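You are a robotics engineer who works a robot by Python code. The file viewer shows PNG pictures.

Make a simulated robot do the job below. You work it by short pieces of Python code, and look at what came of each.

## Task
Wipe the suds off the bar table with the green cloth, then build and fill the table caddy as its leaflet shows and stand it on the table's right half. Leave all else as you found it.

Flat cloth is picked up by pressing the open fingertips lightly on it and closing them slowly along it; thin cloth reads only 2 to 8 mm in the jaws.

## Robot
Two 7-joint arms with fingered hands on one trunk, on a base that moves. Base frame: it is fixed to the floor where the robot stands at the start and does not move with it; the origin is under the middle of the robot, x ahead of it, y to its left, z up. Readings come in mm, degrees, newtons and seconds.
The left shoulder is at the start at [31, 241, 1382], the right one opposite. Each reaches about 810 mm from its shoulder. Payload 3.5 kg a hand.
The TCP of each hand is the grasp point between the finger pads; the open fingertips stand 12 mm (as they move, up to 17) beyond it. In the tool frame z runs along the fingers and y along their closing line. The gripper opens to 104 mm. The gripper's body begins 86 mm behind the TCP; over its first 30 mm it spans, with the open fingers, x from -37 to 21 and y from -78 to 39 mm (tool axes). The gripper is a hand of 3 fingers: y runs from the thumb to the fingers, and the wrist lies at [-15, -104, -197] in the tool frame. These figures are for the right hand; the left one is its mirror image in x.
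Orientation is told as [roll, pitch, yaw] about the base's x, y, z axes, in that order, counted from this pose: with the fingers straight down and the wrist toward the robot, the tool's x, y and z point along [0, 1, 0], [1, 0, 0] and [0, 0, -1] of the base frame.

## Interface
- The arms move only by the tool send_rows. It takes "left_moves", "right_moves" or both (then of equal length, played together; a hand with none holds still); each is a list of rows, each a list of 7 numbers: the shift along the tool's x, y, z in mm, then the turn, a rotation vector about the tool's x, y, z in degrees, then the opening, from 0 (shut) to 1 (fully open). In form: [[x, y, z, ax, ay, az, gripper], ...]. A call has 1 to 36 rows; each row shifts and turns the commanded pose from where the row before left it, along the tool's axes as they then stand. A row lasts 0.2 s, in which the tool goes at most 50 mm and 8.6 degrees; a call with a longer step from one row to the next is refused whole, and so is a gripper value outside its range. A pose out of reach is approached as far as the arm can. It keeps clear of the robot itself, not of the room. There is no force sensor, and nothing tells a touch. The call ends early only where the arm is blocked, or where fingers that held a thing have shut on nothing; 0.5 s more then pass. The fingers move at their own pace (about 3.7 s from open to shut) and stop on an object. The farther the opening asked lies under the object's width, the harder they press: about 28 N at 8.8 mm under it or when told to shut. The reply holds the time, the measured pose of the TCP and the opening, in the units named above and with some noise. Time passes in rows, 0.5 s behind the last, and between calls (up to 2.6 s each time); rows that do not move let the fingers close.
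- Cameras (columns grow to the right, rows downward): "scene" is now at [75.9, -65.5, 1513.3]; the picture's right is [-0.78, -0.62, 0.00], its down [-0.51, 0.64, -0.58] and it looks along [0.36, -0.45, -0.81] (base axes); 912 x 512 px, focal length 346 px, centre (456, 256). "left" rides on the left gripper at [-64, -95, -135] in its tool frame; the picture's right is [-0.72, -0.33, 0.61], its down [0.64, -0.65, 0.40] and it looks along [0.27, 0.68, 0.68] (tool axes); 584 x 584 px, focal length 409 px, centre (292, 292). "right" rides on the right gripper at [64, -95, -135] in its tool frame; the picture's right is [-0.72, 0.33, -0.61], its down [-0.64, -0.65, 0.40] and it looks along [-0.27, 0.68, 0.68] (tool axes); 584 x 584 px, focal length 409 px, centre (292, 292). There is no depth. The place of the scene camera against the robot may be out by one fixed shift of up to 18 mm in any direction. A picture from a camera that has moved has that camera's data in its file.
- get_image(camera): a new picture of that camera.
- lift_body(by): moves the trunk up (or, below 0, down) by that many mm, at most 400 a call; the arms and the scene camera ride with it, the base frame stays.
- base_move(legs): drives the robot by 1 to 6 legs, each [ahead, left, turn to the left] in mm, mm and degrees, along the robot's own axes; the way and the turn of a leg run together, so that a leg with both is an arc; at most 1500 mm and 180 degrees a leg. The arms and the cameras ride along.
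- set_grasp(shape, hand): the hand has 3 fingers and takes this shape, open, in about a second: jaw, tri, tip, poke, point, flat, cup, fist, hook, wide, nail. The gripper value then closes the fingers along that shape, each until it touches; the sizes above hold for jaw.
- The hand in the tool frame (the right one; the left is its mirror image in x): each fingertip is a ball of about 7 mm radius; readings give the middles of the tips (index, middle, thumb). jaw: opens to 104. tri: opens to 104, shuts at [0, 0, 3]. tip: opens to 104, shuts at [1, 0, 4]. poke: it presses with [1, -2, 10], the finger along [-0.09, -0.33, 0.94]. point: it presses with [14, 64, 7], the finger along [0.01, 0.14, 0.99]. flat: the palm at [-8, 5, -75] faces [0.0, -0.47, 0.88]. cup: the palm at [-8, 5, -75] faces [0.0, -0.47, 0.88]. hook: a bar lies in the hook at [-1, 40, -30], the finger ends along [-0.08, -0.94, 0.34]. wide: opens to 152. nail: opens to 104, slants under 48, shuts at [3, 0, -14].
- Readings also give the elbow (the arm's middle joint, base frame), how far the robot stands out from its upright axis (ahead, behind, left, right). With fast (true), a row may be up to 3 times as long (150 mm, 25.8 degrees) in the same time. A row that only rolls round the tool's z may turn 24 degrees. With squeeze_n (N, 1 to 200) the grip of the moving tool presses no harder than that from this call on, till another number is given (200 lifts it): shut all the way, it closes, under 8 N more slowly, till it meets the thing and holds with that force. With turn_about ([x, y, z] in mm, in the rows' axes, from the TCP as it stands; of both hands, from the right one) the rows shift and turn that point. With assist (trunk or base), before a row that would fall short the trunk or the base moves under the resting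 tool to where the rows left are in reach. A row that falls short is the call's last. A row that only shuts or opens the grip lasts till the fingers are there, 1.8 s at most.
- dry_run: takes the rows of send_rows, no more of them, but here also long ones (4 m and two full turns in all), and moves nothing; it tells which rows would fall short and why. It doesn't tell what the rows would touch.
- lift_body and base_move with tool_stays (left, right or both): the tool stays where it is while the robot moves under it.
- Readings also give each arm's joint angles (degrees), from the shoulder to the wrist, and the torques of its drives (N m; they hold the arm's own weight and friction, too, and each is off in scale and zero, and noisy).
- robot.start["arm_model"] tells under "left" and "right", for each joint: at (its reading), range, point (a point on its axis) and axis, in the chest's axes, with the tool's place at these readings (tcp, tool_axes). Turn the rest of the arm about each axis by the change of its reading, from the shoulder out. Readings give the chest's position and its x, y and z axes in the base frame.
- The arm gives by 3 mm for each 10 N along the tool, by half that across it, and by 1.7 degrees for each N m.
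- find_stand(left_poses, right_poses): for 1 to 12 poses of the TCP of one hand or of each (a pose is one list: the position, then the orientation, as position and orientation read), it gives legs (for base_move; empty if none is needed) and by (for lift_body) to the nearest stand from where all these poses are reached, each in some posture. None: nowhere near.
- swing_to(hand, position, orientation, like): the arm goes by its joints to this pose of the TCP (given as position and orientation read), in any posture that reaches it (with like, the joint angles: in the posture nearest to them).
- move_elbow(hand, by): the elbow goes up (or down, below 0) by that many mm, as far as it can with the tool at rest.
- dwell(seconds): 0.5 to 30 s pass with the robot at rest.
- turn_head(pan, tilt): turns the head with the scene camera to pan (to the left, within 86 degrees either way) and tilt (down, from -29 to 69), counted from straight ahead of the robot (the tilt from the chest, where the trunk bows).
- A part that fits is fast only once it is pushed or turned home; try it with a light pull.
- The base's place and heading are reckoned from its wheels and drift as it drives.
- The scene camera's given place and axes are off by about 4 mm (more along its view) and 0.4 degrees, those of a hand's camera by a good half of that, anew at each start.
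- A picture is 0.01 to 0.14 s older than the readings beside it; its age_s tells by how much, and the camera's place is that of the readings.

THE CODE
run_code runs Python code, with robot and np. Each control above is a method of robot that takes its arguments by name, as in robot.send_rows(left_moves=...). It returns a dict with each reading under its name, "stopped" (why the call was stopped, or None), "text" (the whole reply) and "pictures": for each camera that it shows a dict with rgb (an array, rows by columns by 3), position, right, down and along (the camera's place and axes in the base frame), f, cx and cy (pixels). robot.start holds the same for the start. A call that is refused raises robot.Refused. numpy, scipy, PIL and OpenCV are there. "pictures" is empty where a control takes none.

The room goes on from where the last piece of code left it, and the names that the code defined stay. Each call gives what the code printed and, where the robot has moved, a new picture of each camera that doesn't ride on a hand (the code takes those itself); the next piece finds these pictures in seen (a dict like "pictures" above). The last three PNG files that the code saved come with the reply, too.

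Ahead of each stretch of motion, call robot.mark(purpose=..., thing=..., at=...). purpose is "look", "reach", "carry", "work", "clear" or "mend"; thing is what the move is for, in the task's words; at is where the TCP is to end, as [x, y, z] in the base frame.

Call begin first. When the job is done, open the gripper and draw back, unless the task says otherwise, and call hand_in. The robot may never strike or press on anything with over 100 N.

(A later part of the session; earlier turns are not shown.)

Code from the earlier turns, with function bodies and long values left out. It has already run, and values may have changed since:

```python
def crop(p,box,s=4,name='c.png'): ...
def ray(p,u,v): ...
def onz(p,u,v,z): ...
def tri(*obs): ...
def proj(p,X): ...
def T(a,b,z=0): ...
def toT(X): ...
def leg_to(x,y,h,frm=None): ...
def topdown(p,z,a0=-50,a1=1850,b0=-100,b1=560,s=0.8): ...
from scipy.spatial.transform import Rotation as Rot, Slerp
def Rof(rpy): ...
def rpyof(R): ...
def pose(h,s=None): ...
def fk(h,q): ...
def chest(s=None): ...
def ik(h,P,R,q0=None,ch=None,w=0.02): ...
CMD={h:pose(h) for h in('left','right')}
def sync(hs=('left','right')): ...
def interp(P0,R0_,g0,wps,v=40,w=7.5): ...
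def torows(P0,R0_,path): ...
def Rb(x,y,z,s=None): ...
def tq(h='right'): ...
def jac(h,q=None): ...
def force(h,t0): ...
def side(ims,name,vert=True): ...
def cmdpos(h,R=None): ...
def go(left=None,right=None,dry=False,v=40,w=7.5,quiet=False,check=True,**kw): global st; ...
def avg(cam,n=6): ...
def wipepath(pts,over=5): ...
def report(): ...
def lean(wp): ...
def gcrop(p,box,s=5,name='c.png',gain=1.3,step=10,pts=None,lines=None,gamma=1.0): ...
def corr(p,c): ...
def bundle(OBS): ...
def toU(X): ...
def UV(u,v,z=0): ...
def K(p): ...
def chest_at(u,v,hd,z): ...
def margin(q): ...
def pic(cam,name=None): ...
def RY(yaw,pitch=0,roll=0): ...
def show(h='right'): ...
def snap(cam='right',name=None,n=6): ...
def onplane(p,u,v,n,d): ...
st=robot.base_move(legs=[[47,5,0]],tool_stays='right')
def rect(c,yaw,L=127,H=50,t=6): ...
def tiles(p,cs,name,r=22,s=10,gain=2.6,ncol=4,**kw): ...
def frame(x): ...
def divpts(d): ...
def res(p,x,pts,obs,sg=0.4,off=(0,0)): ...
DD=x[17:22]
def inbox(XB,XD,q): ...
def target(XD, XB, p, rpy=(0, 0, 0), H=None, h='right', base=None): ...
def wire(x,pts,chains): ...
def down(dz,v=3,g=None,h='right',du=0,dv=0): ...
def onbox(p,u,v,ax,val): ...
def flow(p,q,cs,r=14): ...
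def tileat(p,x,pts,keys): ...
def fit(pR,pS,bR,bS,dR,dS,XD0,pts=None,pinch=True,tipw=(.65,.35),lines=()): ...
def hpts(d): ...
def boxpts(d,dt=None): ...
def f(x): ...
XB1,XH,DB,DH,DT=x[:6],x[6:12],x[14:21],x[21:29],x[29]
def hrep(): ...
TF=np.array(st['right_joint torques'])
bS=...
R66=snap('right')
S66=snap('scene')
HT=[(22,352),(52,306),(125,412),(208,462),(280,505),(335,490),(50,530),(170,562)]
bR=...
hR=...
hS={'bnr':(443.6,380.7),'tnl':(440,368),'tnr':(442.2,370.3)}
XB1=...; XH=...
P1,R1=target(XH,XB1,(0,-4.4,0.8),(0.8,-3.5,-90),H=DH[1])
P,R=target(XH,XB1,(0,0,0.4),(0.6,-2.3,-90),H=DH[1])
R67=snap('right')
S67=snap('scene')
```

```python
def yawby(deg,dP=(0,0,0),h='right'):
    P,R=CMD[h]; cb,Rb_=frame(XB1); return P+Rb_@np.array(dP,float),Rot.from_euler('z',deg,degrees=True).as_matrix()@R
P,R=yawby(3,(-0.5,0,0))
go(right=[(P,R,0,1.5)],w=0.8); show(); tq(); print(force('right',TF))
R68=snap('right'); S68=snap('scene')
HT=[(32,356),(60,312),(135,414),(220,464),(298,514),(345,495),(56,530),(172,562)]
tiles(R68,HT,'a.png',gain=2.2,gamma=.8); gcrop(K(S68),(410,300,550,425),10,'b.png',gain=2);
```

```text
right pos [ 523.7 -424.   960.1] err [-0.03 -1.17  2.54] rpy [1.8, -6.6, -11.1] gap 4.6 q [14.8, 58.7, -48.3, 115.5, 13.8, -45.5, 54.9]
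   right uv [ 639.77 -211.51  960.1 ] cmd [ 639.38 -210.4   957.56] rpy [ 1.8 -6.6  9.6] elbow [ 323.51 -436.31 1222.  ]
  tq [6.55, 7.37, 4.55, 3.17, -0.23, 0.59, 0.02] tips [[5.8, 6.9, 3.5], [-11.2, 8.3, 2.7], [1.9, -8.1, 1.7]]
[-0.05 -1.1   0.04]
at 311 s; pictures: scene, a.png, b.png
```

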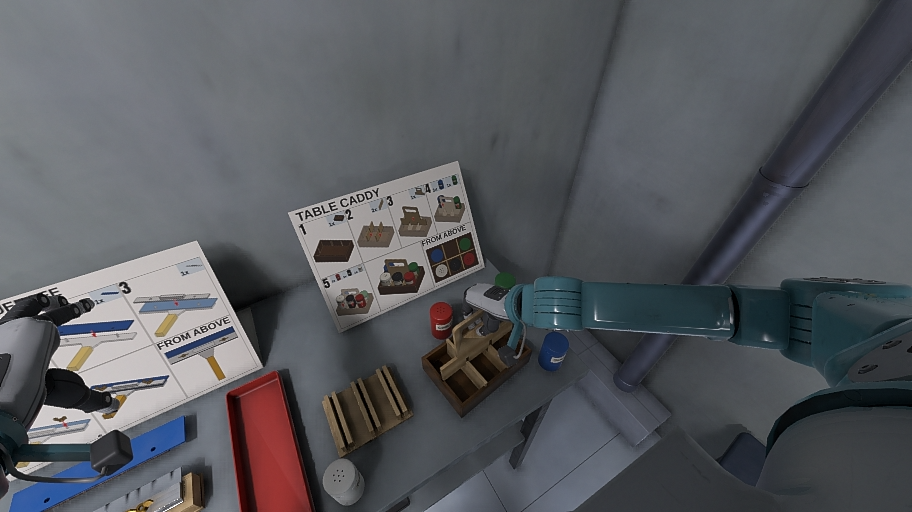

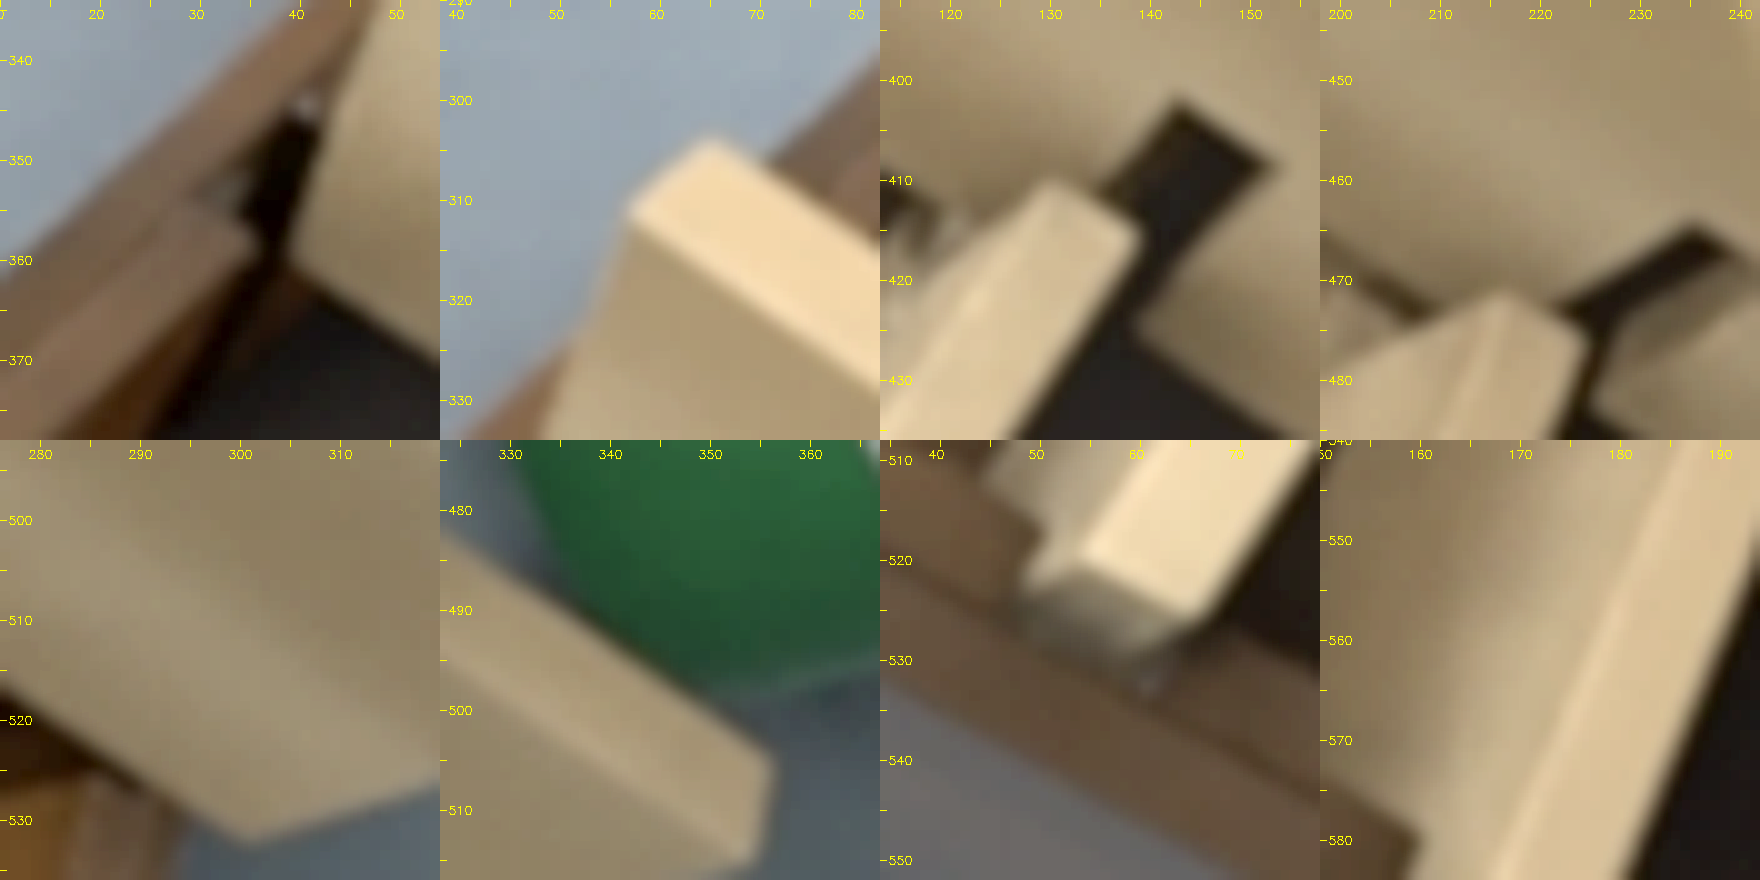

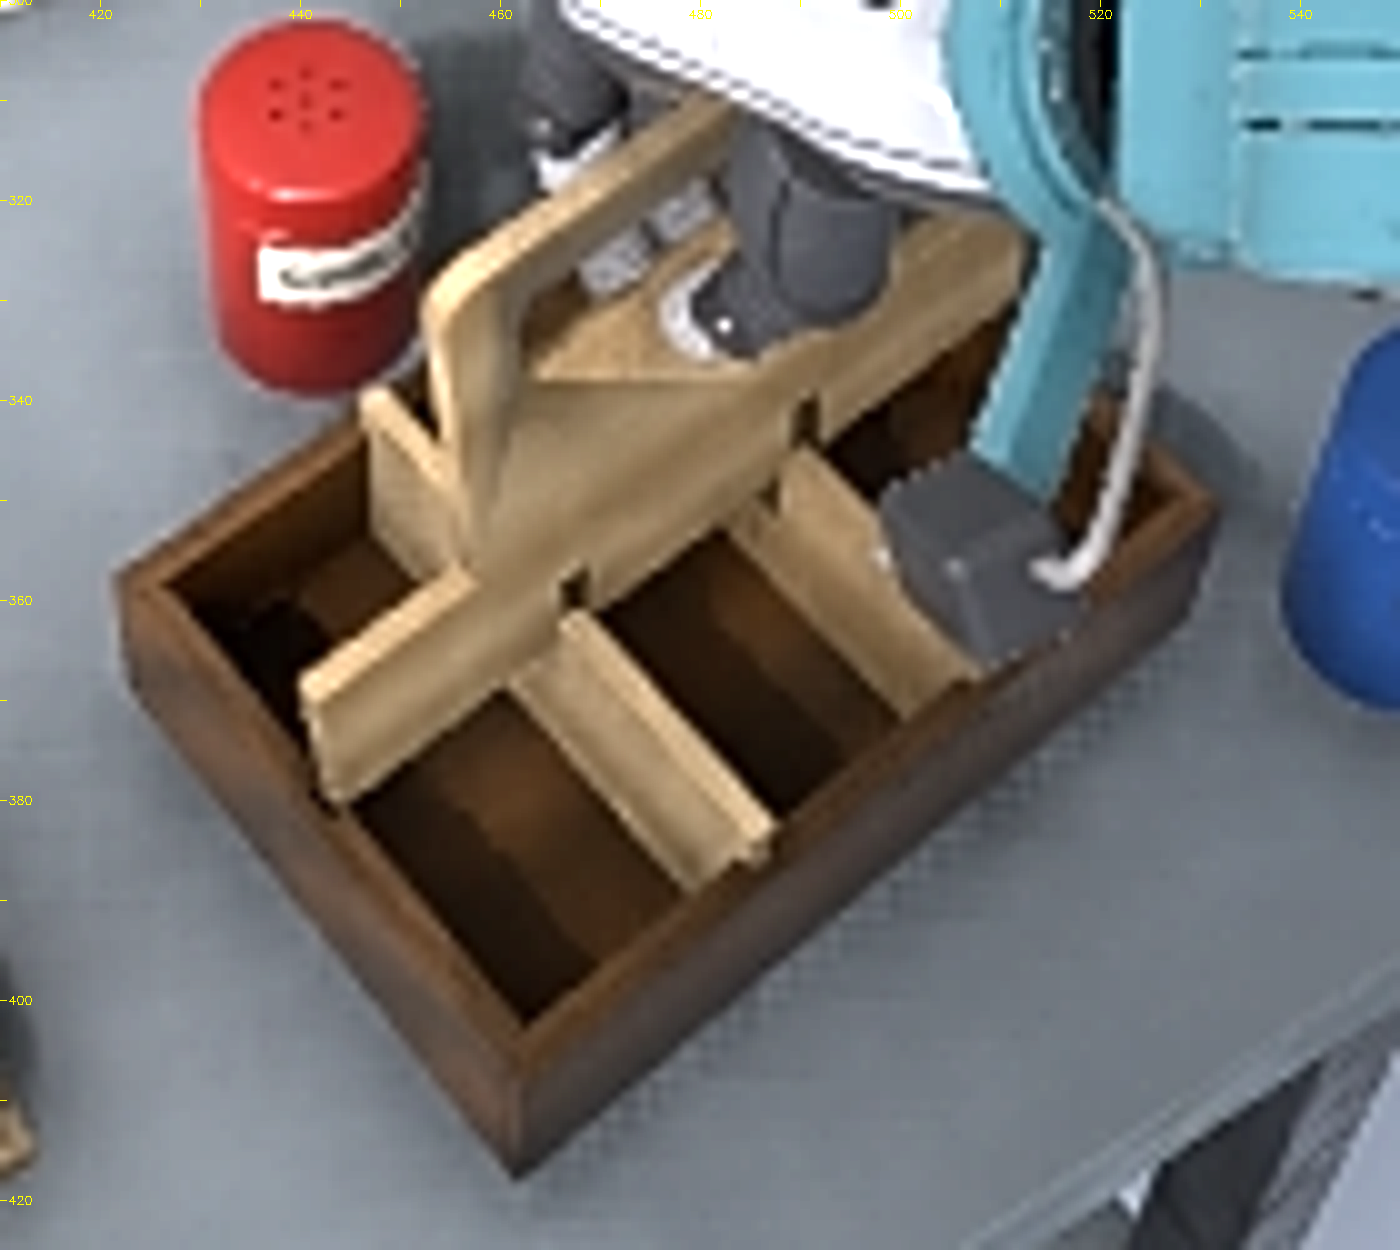

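```python
import inspect
print(XB1, XH)
print(bS)
try:
    print(bR,hR,hS)
except Exception as e: print(e)
print(HT)
show('right')
```

```text
[ 642.17 -216.25  853.69   -0.37    0.4     8.73] [ 641.11 -216.54  905.05    1.17   -4.17  -83.04]
{'FLo': (420.7, 357.7), 'NLo': (461.4, 406.3), 'NRo': (532.3, 349.7), 'NLb': (461.7, 418.3), 'NLi': (462.5, 402.5), 'NRi': (527.3, 349.3), 'FLi': (426, 358.5)}
{'Lno': (15, 357.3), 'Lni': (21.5, 361.5), 'Lfo': (23, 347.3), 'DLsnr': (133, 414), 'DLsnl': (123, 408), 'DLtnl': (53, 524.7), 'DLtnr': (65.7, 531), 'DRsnl': (212.3, 463.7), 'DRsnr': (221.5, 468.4), 'Rni': (282, 512)} {'bnr': (23.3, 361.7), 'tnl': (53.2, 304.6), 'tnr': (44, 314), 'a1r': (136.8, 400.8), 'b0r': (132.3, 425), 'b1r': (147.5, 407.7), 'd0r': (219.7, 475), 'bfr': (295, 519), 'tfr': (348.5, 503), 'tfl': (350.3, 492.7)} {'bnr': (443.6, 380.7), 'tnl': (440, 368), 'tnr': (442.2, 370.3)}
[(32, 356), (60, 312), (135, 414), (220, 464), (298, 514), (345, 495), (56, 530), (172, 562)]
   right uv [ 639.77 -211.51  960.1 ] cmd [ 639.38 -210.4   957.56] rpy [ 1.8 -6.6  9.6] elbow [ 323.51 -436.31 1222.  ]
at 311 s; pictures: none, as the robot has not moved
```

```python
R69=snap('right'); S69=snap('scene')
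gcrop(R69,(0,0,584,584),2,'a.png',gain=2.0,gamma=0.8,step=20)
gcrop(S69,(400,270,570,430),6,'b.png',gain=1.5,gamma=0.8)
tiles(R69,HT,'c.png',gain=2.6,gamma=0.8)
print(st['text']); hrep(); print(CMD['right'], TF)
print(toU(force('right',TF)))
```

```text
clock: 310.9
left_position: [759.9, -6.0, 1165.5]
left_orientation: [0.3, -34.8, -21.2]
left_finger_gap: 103.7
left_shape: jaw
left_fingertips: [[-6.6, 57.3, 2.7], [10.5, 58.5, 4.2], [-0.3, -58.9, 2.2]]
left_joint angles: [4.6, 9.4, -7.9, 134.7, -4.2, -65.6, 13.1]
left_joint torques: [6.9, 0.73, 0.8, 4.29, -0.06, 0.85, 0.15]
left_elbow: [408.6, 206.8, 1087.9]
right_position: [523.7, -424.0, 960.1]
right_orientation: [1.8, -6.6, -11.1]
right_finger_gap: 4.6
right_shape: jaw
right_fingertips: [[5.8, 6.9, 3.5], [-11.2, 8.3, 2.7], [1.9, -8.1, 1.7]]
right_joint angles: [14.8, 58.7, -48.3, 115.5, 13.8, -45.5, 54.9]
right_joint torques: [6.55, 7.37, 4.55, 3.17, -0.23, 0.59, 0.02]
right_elbow: [148.4, -522.5, 1222.0]
right joints allow a turn about the tool's z of: [120.0, -30.0]
trunk travel left (down, up): [-479.0, 275.0]
robot x, y, heading: [237.2, -34.2, -20.6]
stands out: [539.0, 240.0, 341.0, 563.0]
chest position: [246.3, -38.5, 1386.0]
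chest axes: [[0.9341, -0.3557, -0.0287], [0.3559, 0.9345, 0.0001], [0.0268, -0.0102, 0.9996]]
head pan, tilt: [-30.0, 45.1]
[array([ 2.73, 88.29, -5.87]), array([ 0.8 , 26.81, -1.81]), array([ -1.12, -34.57,   2.25]), array([ -3.05, -96.05,   6.32]), array([ -2.7 ,   2.88, 101.23])]
(array([ 523.73, -422.83,  957.56]), array([[ 0.18,  0.98,  0.12],
       [ 0.98, -0.19,  0.01],
       [ 0.03,  0.12, -0.99]])) [ 6.45  6.91  4.64  3.2  -0.54  0.36  0.05]
[ 0.34 -1.05  0.04]
at 311 s; pictures: a.png, b.png, c.png
```

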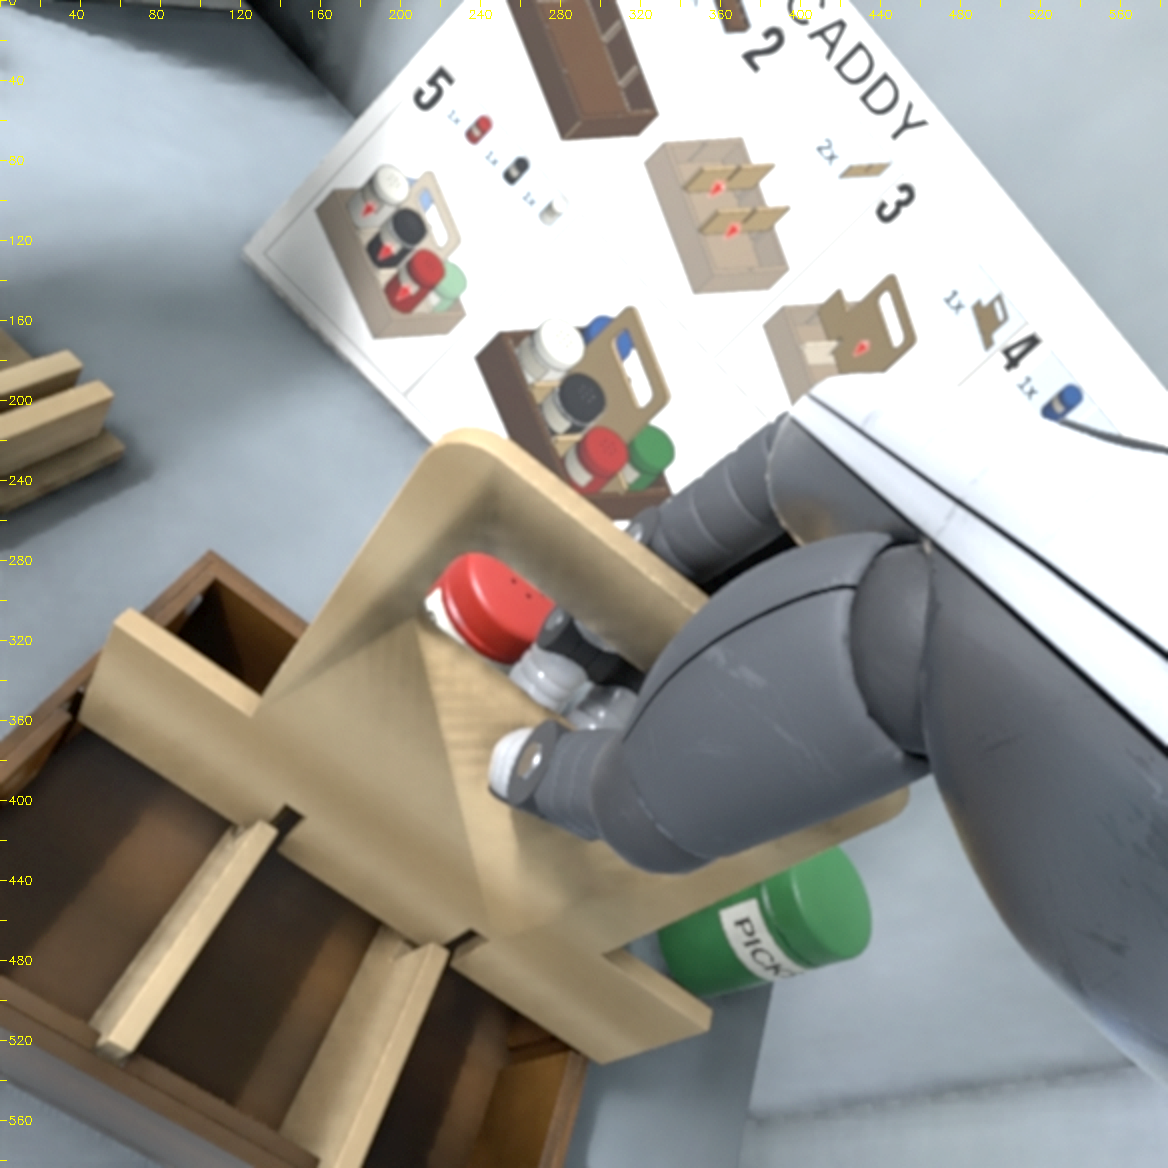

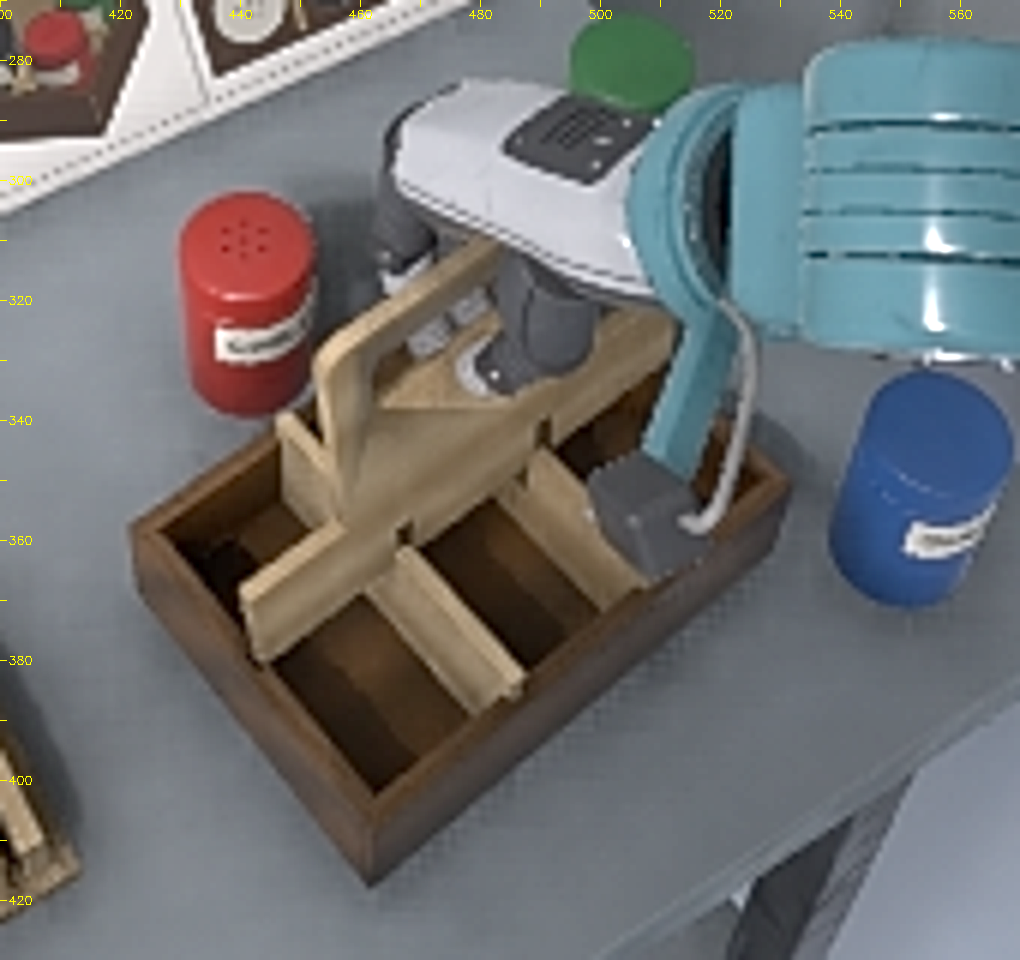

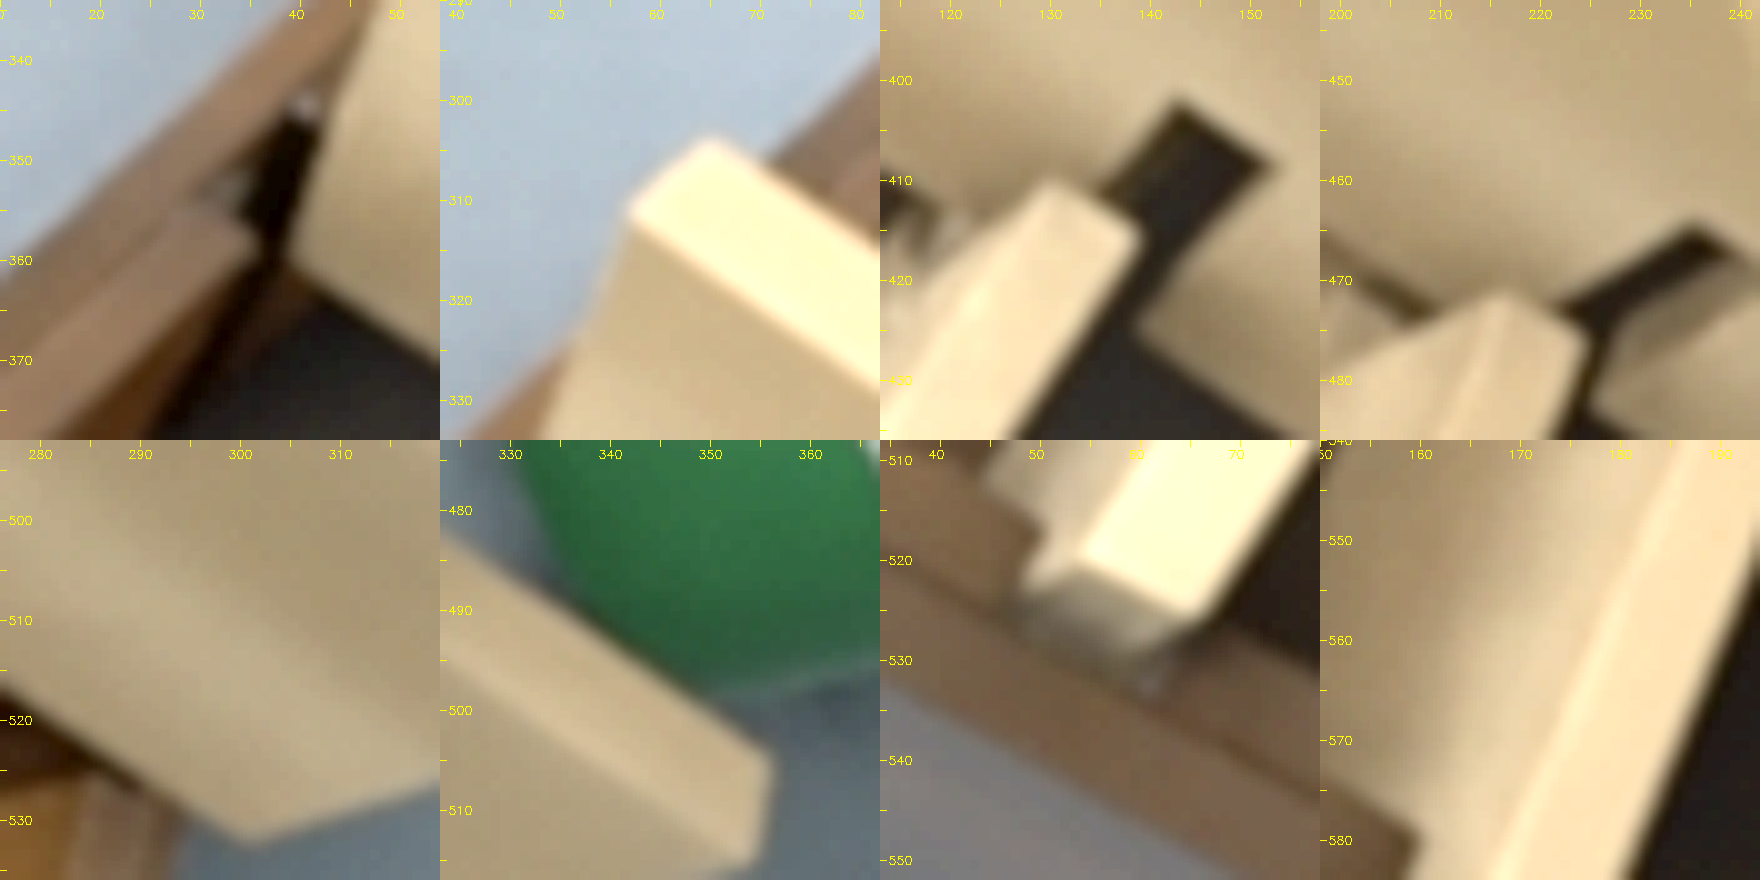

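```python
P,R=yawby(0,(0,-2.5,0))
robot.mark(purpose='work',thing='caddy handle board',at=list(map(float,P)))
go(right=[(P,R,None,0.7)])
R70=snap('right'); S70=snap('scene')
tiles(R70,HT,'c.png',gain=2.6,gamma=0.8)
show('right'); print(st['right_fingertips'],toU(force('right',TF)))
print(flow(R69,R70,[(39,360),(60,308),(135,412),(220,473),(301,533),(355,510),(56,522),(105,277)]))
```

```text
right pos [ 523.8 -426.8  958.5] err [ 0.59 -1.53  0.92] rpy [1.8, -6.6, -11.1] gap 4.6 q [14.6, 59.1, -48.1, 115.3, 14.0, -44.9, 54.9]
   right uv [ 640.85 -214.1   958.5 ] cmd [ 639.76 -212.88  957.58] rpy [ 1.8 -6.6  9.6] elbow [ 319.38 -436.7  1222.3 ]
[[5.8, 6.9, 3.5], [-11.2, 8.3, 2.7], [1.9, -8.1, 1.7]] [ 0.1  -0.98  0.53]
[[-2.69 -4.58]
 [-1.29 -4.46]
 [-2.83 -3.53]
 [-2.39 -2.81]
 [-4.45 -2.24]
 [-4.21 -0.98]
 [-3.71 -4.24]
 [-2.52 -3.18]]
at 312 s; pictures: scene, c.png
```

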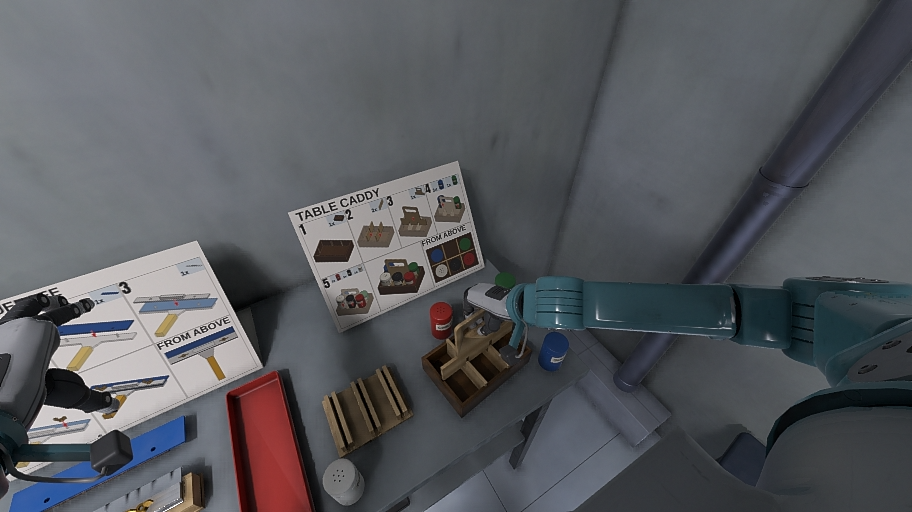

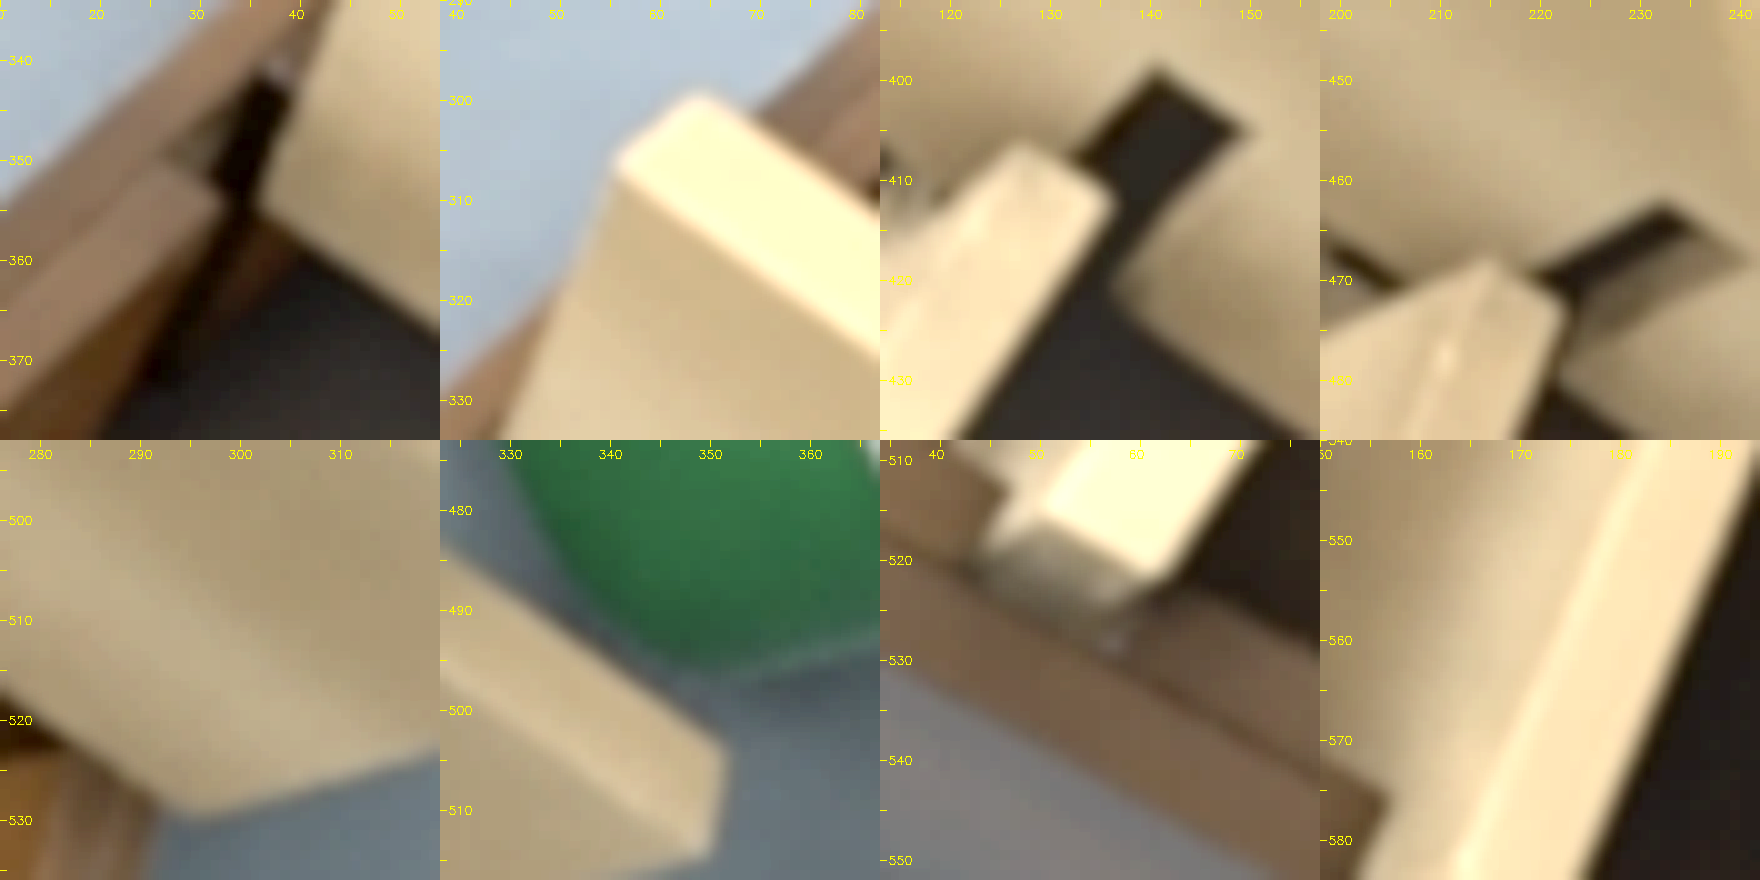

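```python
bR={'Lno':(25.5,350.3),'Lni':(32.7,354.3),'DLsnr':(136.7,412),'DLsnl':(127,406),'DLtnl':(50.3,515),'DLtnr':(62.5,522),'DRsnl':(215,467.7),'DRsnr':(223,472.5)}
hR={'bnr':(35.8,354.7),'tnl':(64,298.8),'tnr':(55.3,306.3),'a1r':(140.7,398.3),'b1r':(150.3,405),'b0r':(135.8,421),'d0r':(221.5,479.7),'bfr':(296.5,530.7),'tfr':(350,514.5),'tfl':(351.7,504)}
hS={}
XB1,XH=fit(R70,S70,bR,bS,hR,hS,XH,pts=hpts(DH)); hrep(); print(DD,DT)
gcrop(R70,(0,260,200,460),6,'a.png',gain=3.0,gamma=0.7)
gcrop(R70,(190,430,390,584),6,'b.png',gain=3.0,gamma=0.7)
gcrop(S70,(415,300,535,420),9,'c.png',gain=1.7,gamma=0.75)
```

```text
Traceback (most recent call last):
  File "code101", line 4, in <module>
    XB1,XH=fit(R70,S70,bR,bS,hR,hS,XH,pts=hpts(DH)); hrep(); print(DD,DT)
           ~~~^^^^^^^^^^^^^^^^^^^^^^^^^^^^^^^^^^^^^
  File "code66", line 9, in fit
    s=least_squares(f,np.r_[XB,XD0,0,0]); x=s.x
  File "code66", line 8, in f
    return np.r_[res(kR,xb,bp,bR),res(kS,xb,bp,bS,0.4,off),res(kR,xd,pts,dR),res(kS,xd,pts,dS,0.3,off),ln,off/1.0,xb[3:5]/0.2,(xb[2]-853.5)/1.0,(R.T@(mid-c))[1]/(0.8 if pinch else 100)]
                                                                             ~~~^^^^^^^^^^^^^^^^^^^^^^
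  File "code54", line 18, in res
    c,R=frame(x); return np.concatenate([(proj(p,c+R@pts[k])+off-uv)/sg for k,uv in obs.items()])
                         ~~~~~~~~~~~~~~^^^^^^^^^^^^^^^^^^^^^^^^^^^^^^^^^^^^^^^^^^^^^^^^^^^^^^^^^^
ValueError: need at least one array to concatenate
at 312 s; pictures: none, as the robot has not moved
```

```python
def res(p,x,pts,obs,sg=None,off=0,_d=res.__defaults__):
    sg=_d[0] if sg is None else sg
    if not obs: return np.zeros(0)
    c,R=frame(x); return np.concatenate([(proj(p,c+R@pts[k])+off-uv)/sg for k,uv in obs.items()])
XB1,XH=fit(R70,S70,bR,bS,hR,hS,XH,pts=hpts(DH)); hrep(); print(DD,DT)
gcrop(R70,(0,260,200,460),6,'a.png',gain=3.0,gamma=0.7)
gcrop(R70,(190,430,390,584),6,'b.png',gain=3.0,gamma=0.7)
gcrop(S70,(415,300,535,420),9,'c.png',gain=1.7,gamma=0.75)
```

```text
rms 1.26 max 3.7 box [ 641.19 -217.54  852.      0.15    0.52    9.02] part [ 640.7  -217.54  903.93    0.59   -4.44  -83.18] off [-1.18 -1.37] [1.23]
[array([ 3.49, 88.14, -6.53]), array([ 1.09, 26.74, -1.62]), array([ -1.31, -34.56,   3.29]), array([ -3.71, -95.97,   8.2 ]), array([ -1.78,   4.22, 101.76])]
[125.24  51.38   5.71   6.79  26.15] 10.90962334447359
at 312 s; pictures: a.png, b.png, c.png
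```

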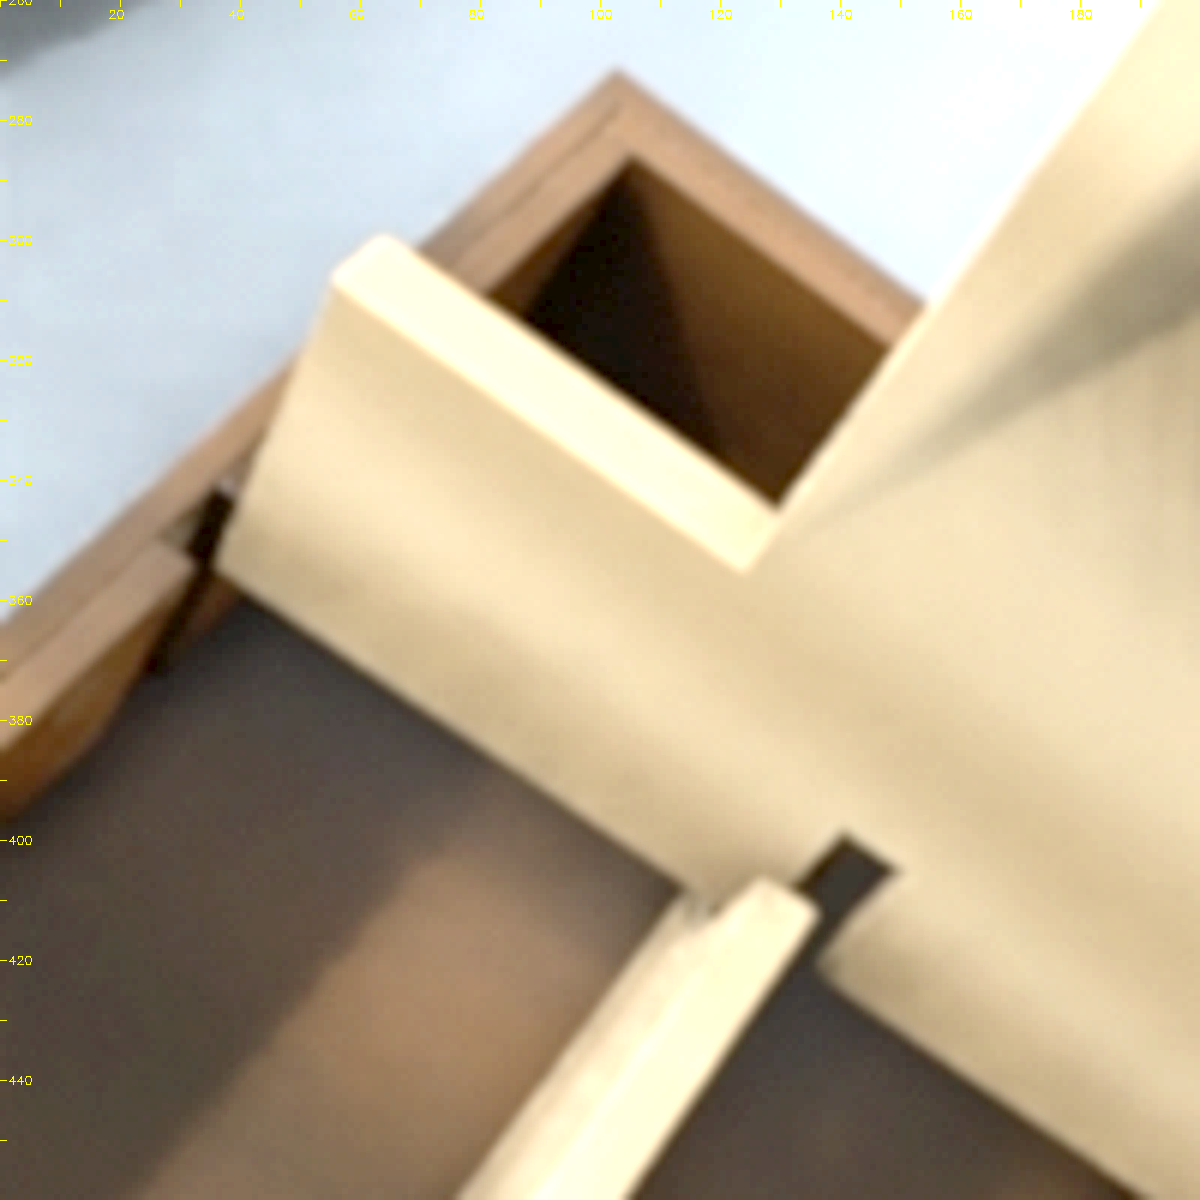

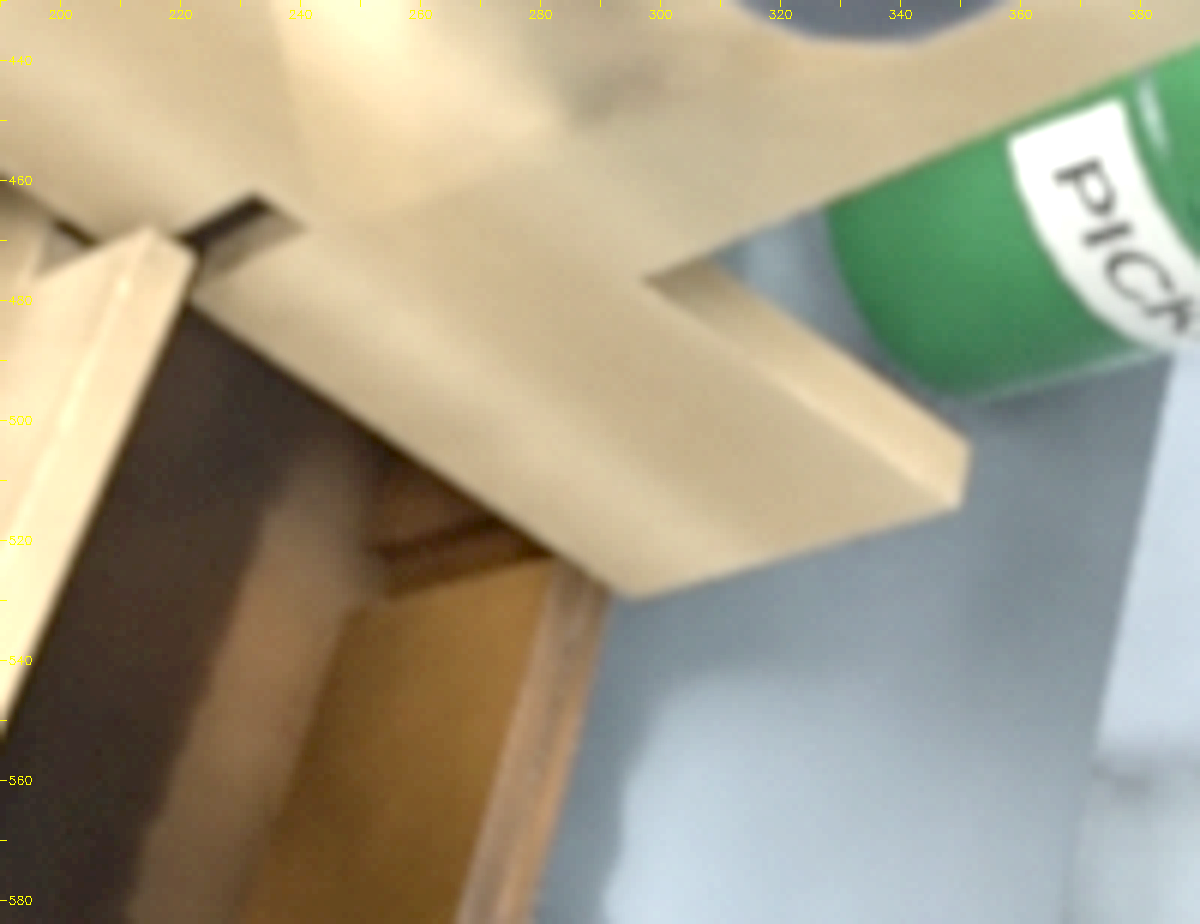

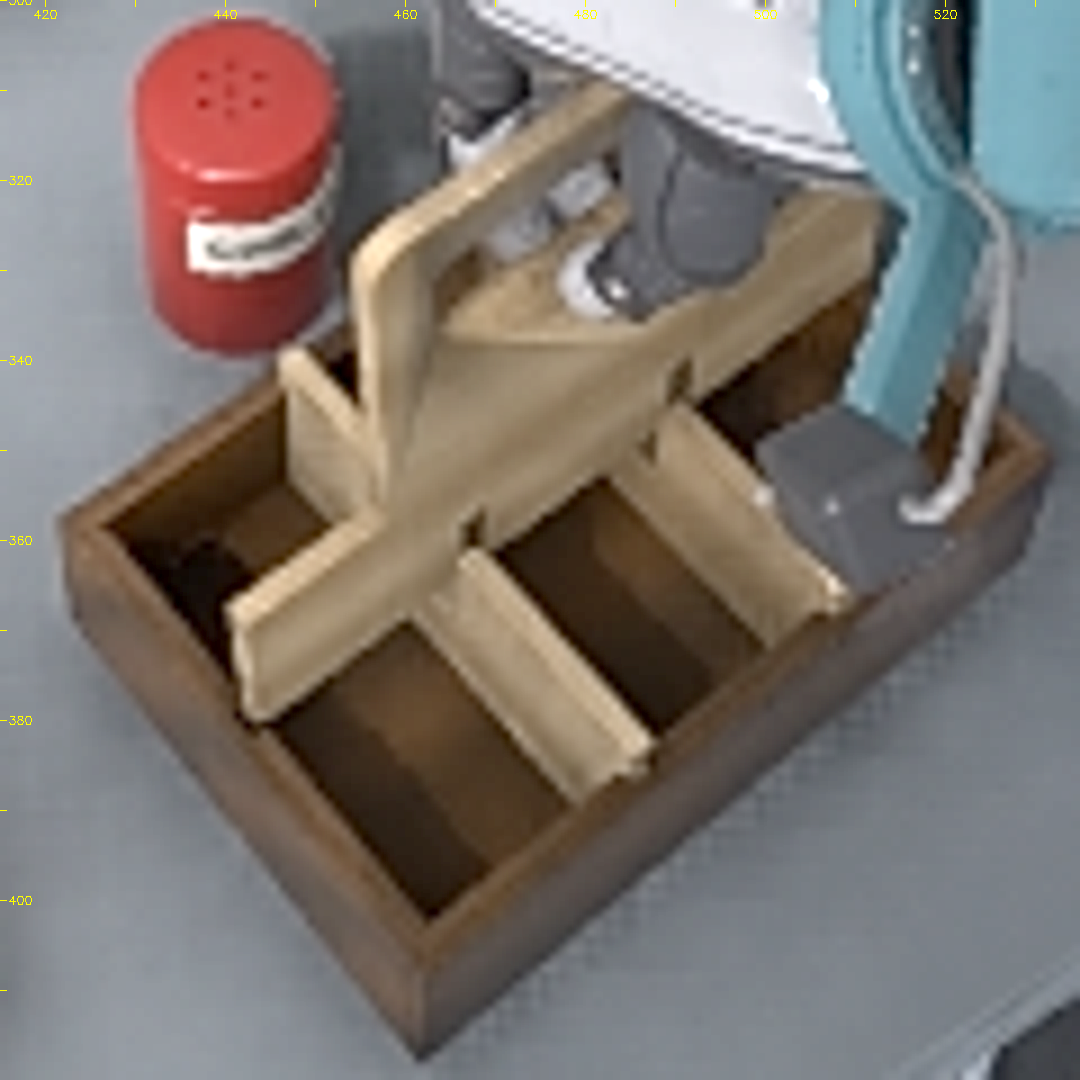

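```python
P,R=yawby(5,(-0.7,0,0))
robot.mark(purpose='work',thing='caddy handle board',at=list(map(float,P)))
go(right=[(P,R,None,0.7)],w=0.8)
R71=snap('right'); S71=snap('scene')
bp=boxpts(DB); hp=hpts(DH)
def HTs(p): return tileat(p,XB1,bp,['Lni'])+tileat(p,XH,hp,['tnr'])+tileat(p,XB1,bp,['DLsnr','DRsnr'])+tileat(p,XH,hp,['bfr','tfr'])+tileat(p,XB1,bp,['DLtnr','FLi'])
tiles(R71,HTs(R71),'c.png',gain=2.6,gamma=0.8)
show('right'); print(st['right_fingertips'],toU(force('right',TF)))
```

```text
right pos [ 524.5 -425.7  958. ] err [ 1.97 -0.57  0.41] rpy [1.8, -6.6, -5.9] gap 4.5 q [16.7, 60.8, -50.3, 113.9, 18.4, -40.1, 49.4]
   right uv [ 641.11 -212.82  958.  ] cmd [ 639.07 -212.98  957.59] rpy [ 1.8 -6.6 14.8] elbow [ 323.11 -439.78 1227.8 ]
[[5.8, 8.1, 3.6], [-11.1, 7.2, 3.9], [1.9, -8.1, 1.7]] [ 0.36 -0.57 -0.61]
at 314 s; pictures: scene, c.png
```

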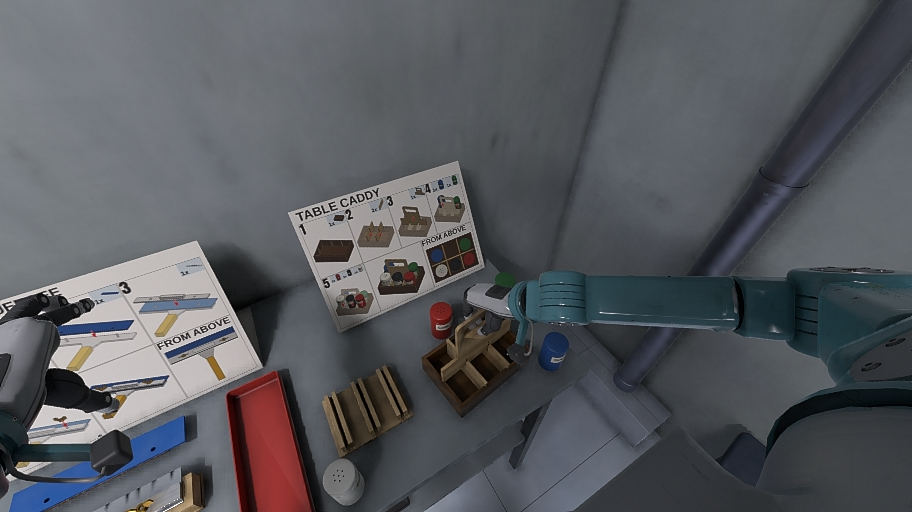

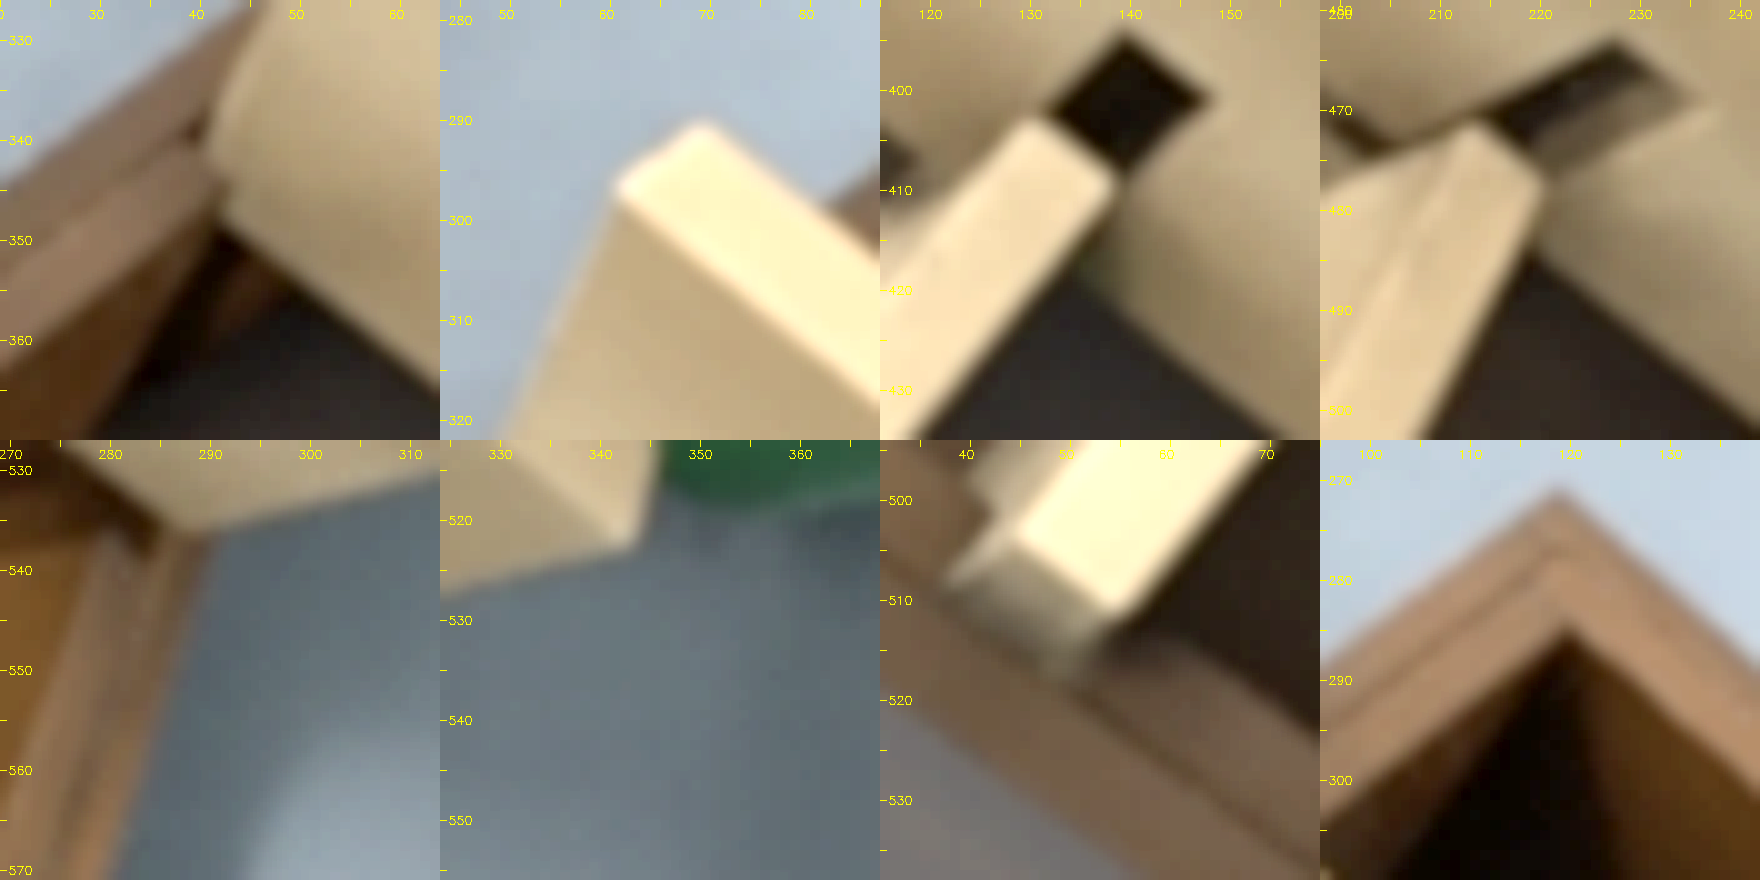

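```python
bR={'Lno':(38.5,340.3),'Lni':(43.3,344.5),'DLsnr':(138.5,409.5),'DLsnl':(130,402.5),'DLtnl':(44.7,503.3),'DLtnr':(55.3,511.7),'DRsnl':(213.5,471),'DRsnr':(220.7,477),'Rni':(280,535.5),'Rno':(284,539),'FLo':(118.8,270.7),'FLi':(119.7,284.7)}
hR={'tnl':(69.3,290),'tnr':(60.3,296.5),'a1r':(139.5,394),'b1r':(148.5,401),'c1r':(227.7,462.7),'d1r':(236.5,470),'bfr':(287,536.7),'tfr':(343.5,522.7)}
XB1,XH=fit(R71,S71,bR,bS,hR,{},XH,pts=hpts(DH)); hrep()
gcrop(R71,(0,240,400,584),3,'a.png',gain=2.4,gamma=0.75)
gcrop(S71,(415,300,535,420),9,'b.png',gain=1.7,gamma=0.75)
```

```text
rms 1.21 max 4.0 box [ 642.8  -216.88  853.53   -0.28   -0.05    8.94] part [ 642.06 -215.46  904.07    0.4    -2.43  -80.6 ] off [-0.52 -0.58] [-0.11]
[array([-0.88, 91.72, -4.14]), array([-0.38, 30.11, -1.83]), array([  0.1 , -31.39,   0.48]), array([  0.6 , -92.99,   2.79]), array([ -0.78,   3.15, 100.51])]
at 314 s; pictures: a.png, b.png
```

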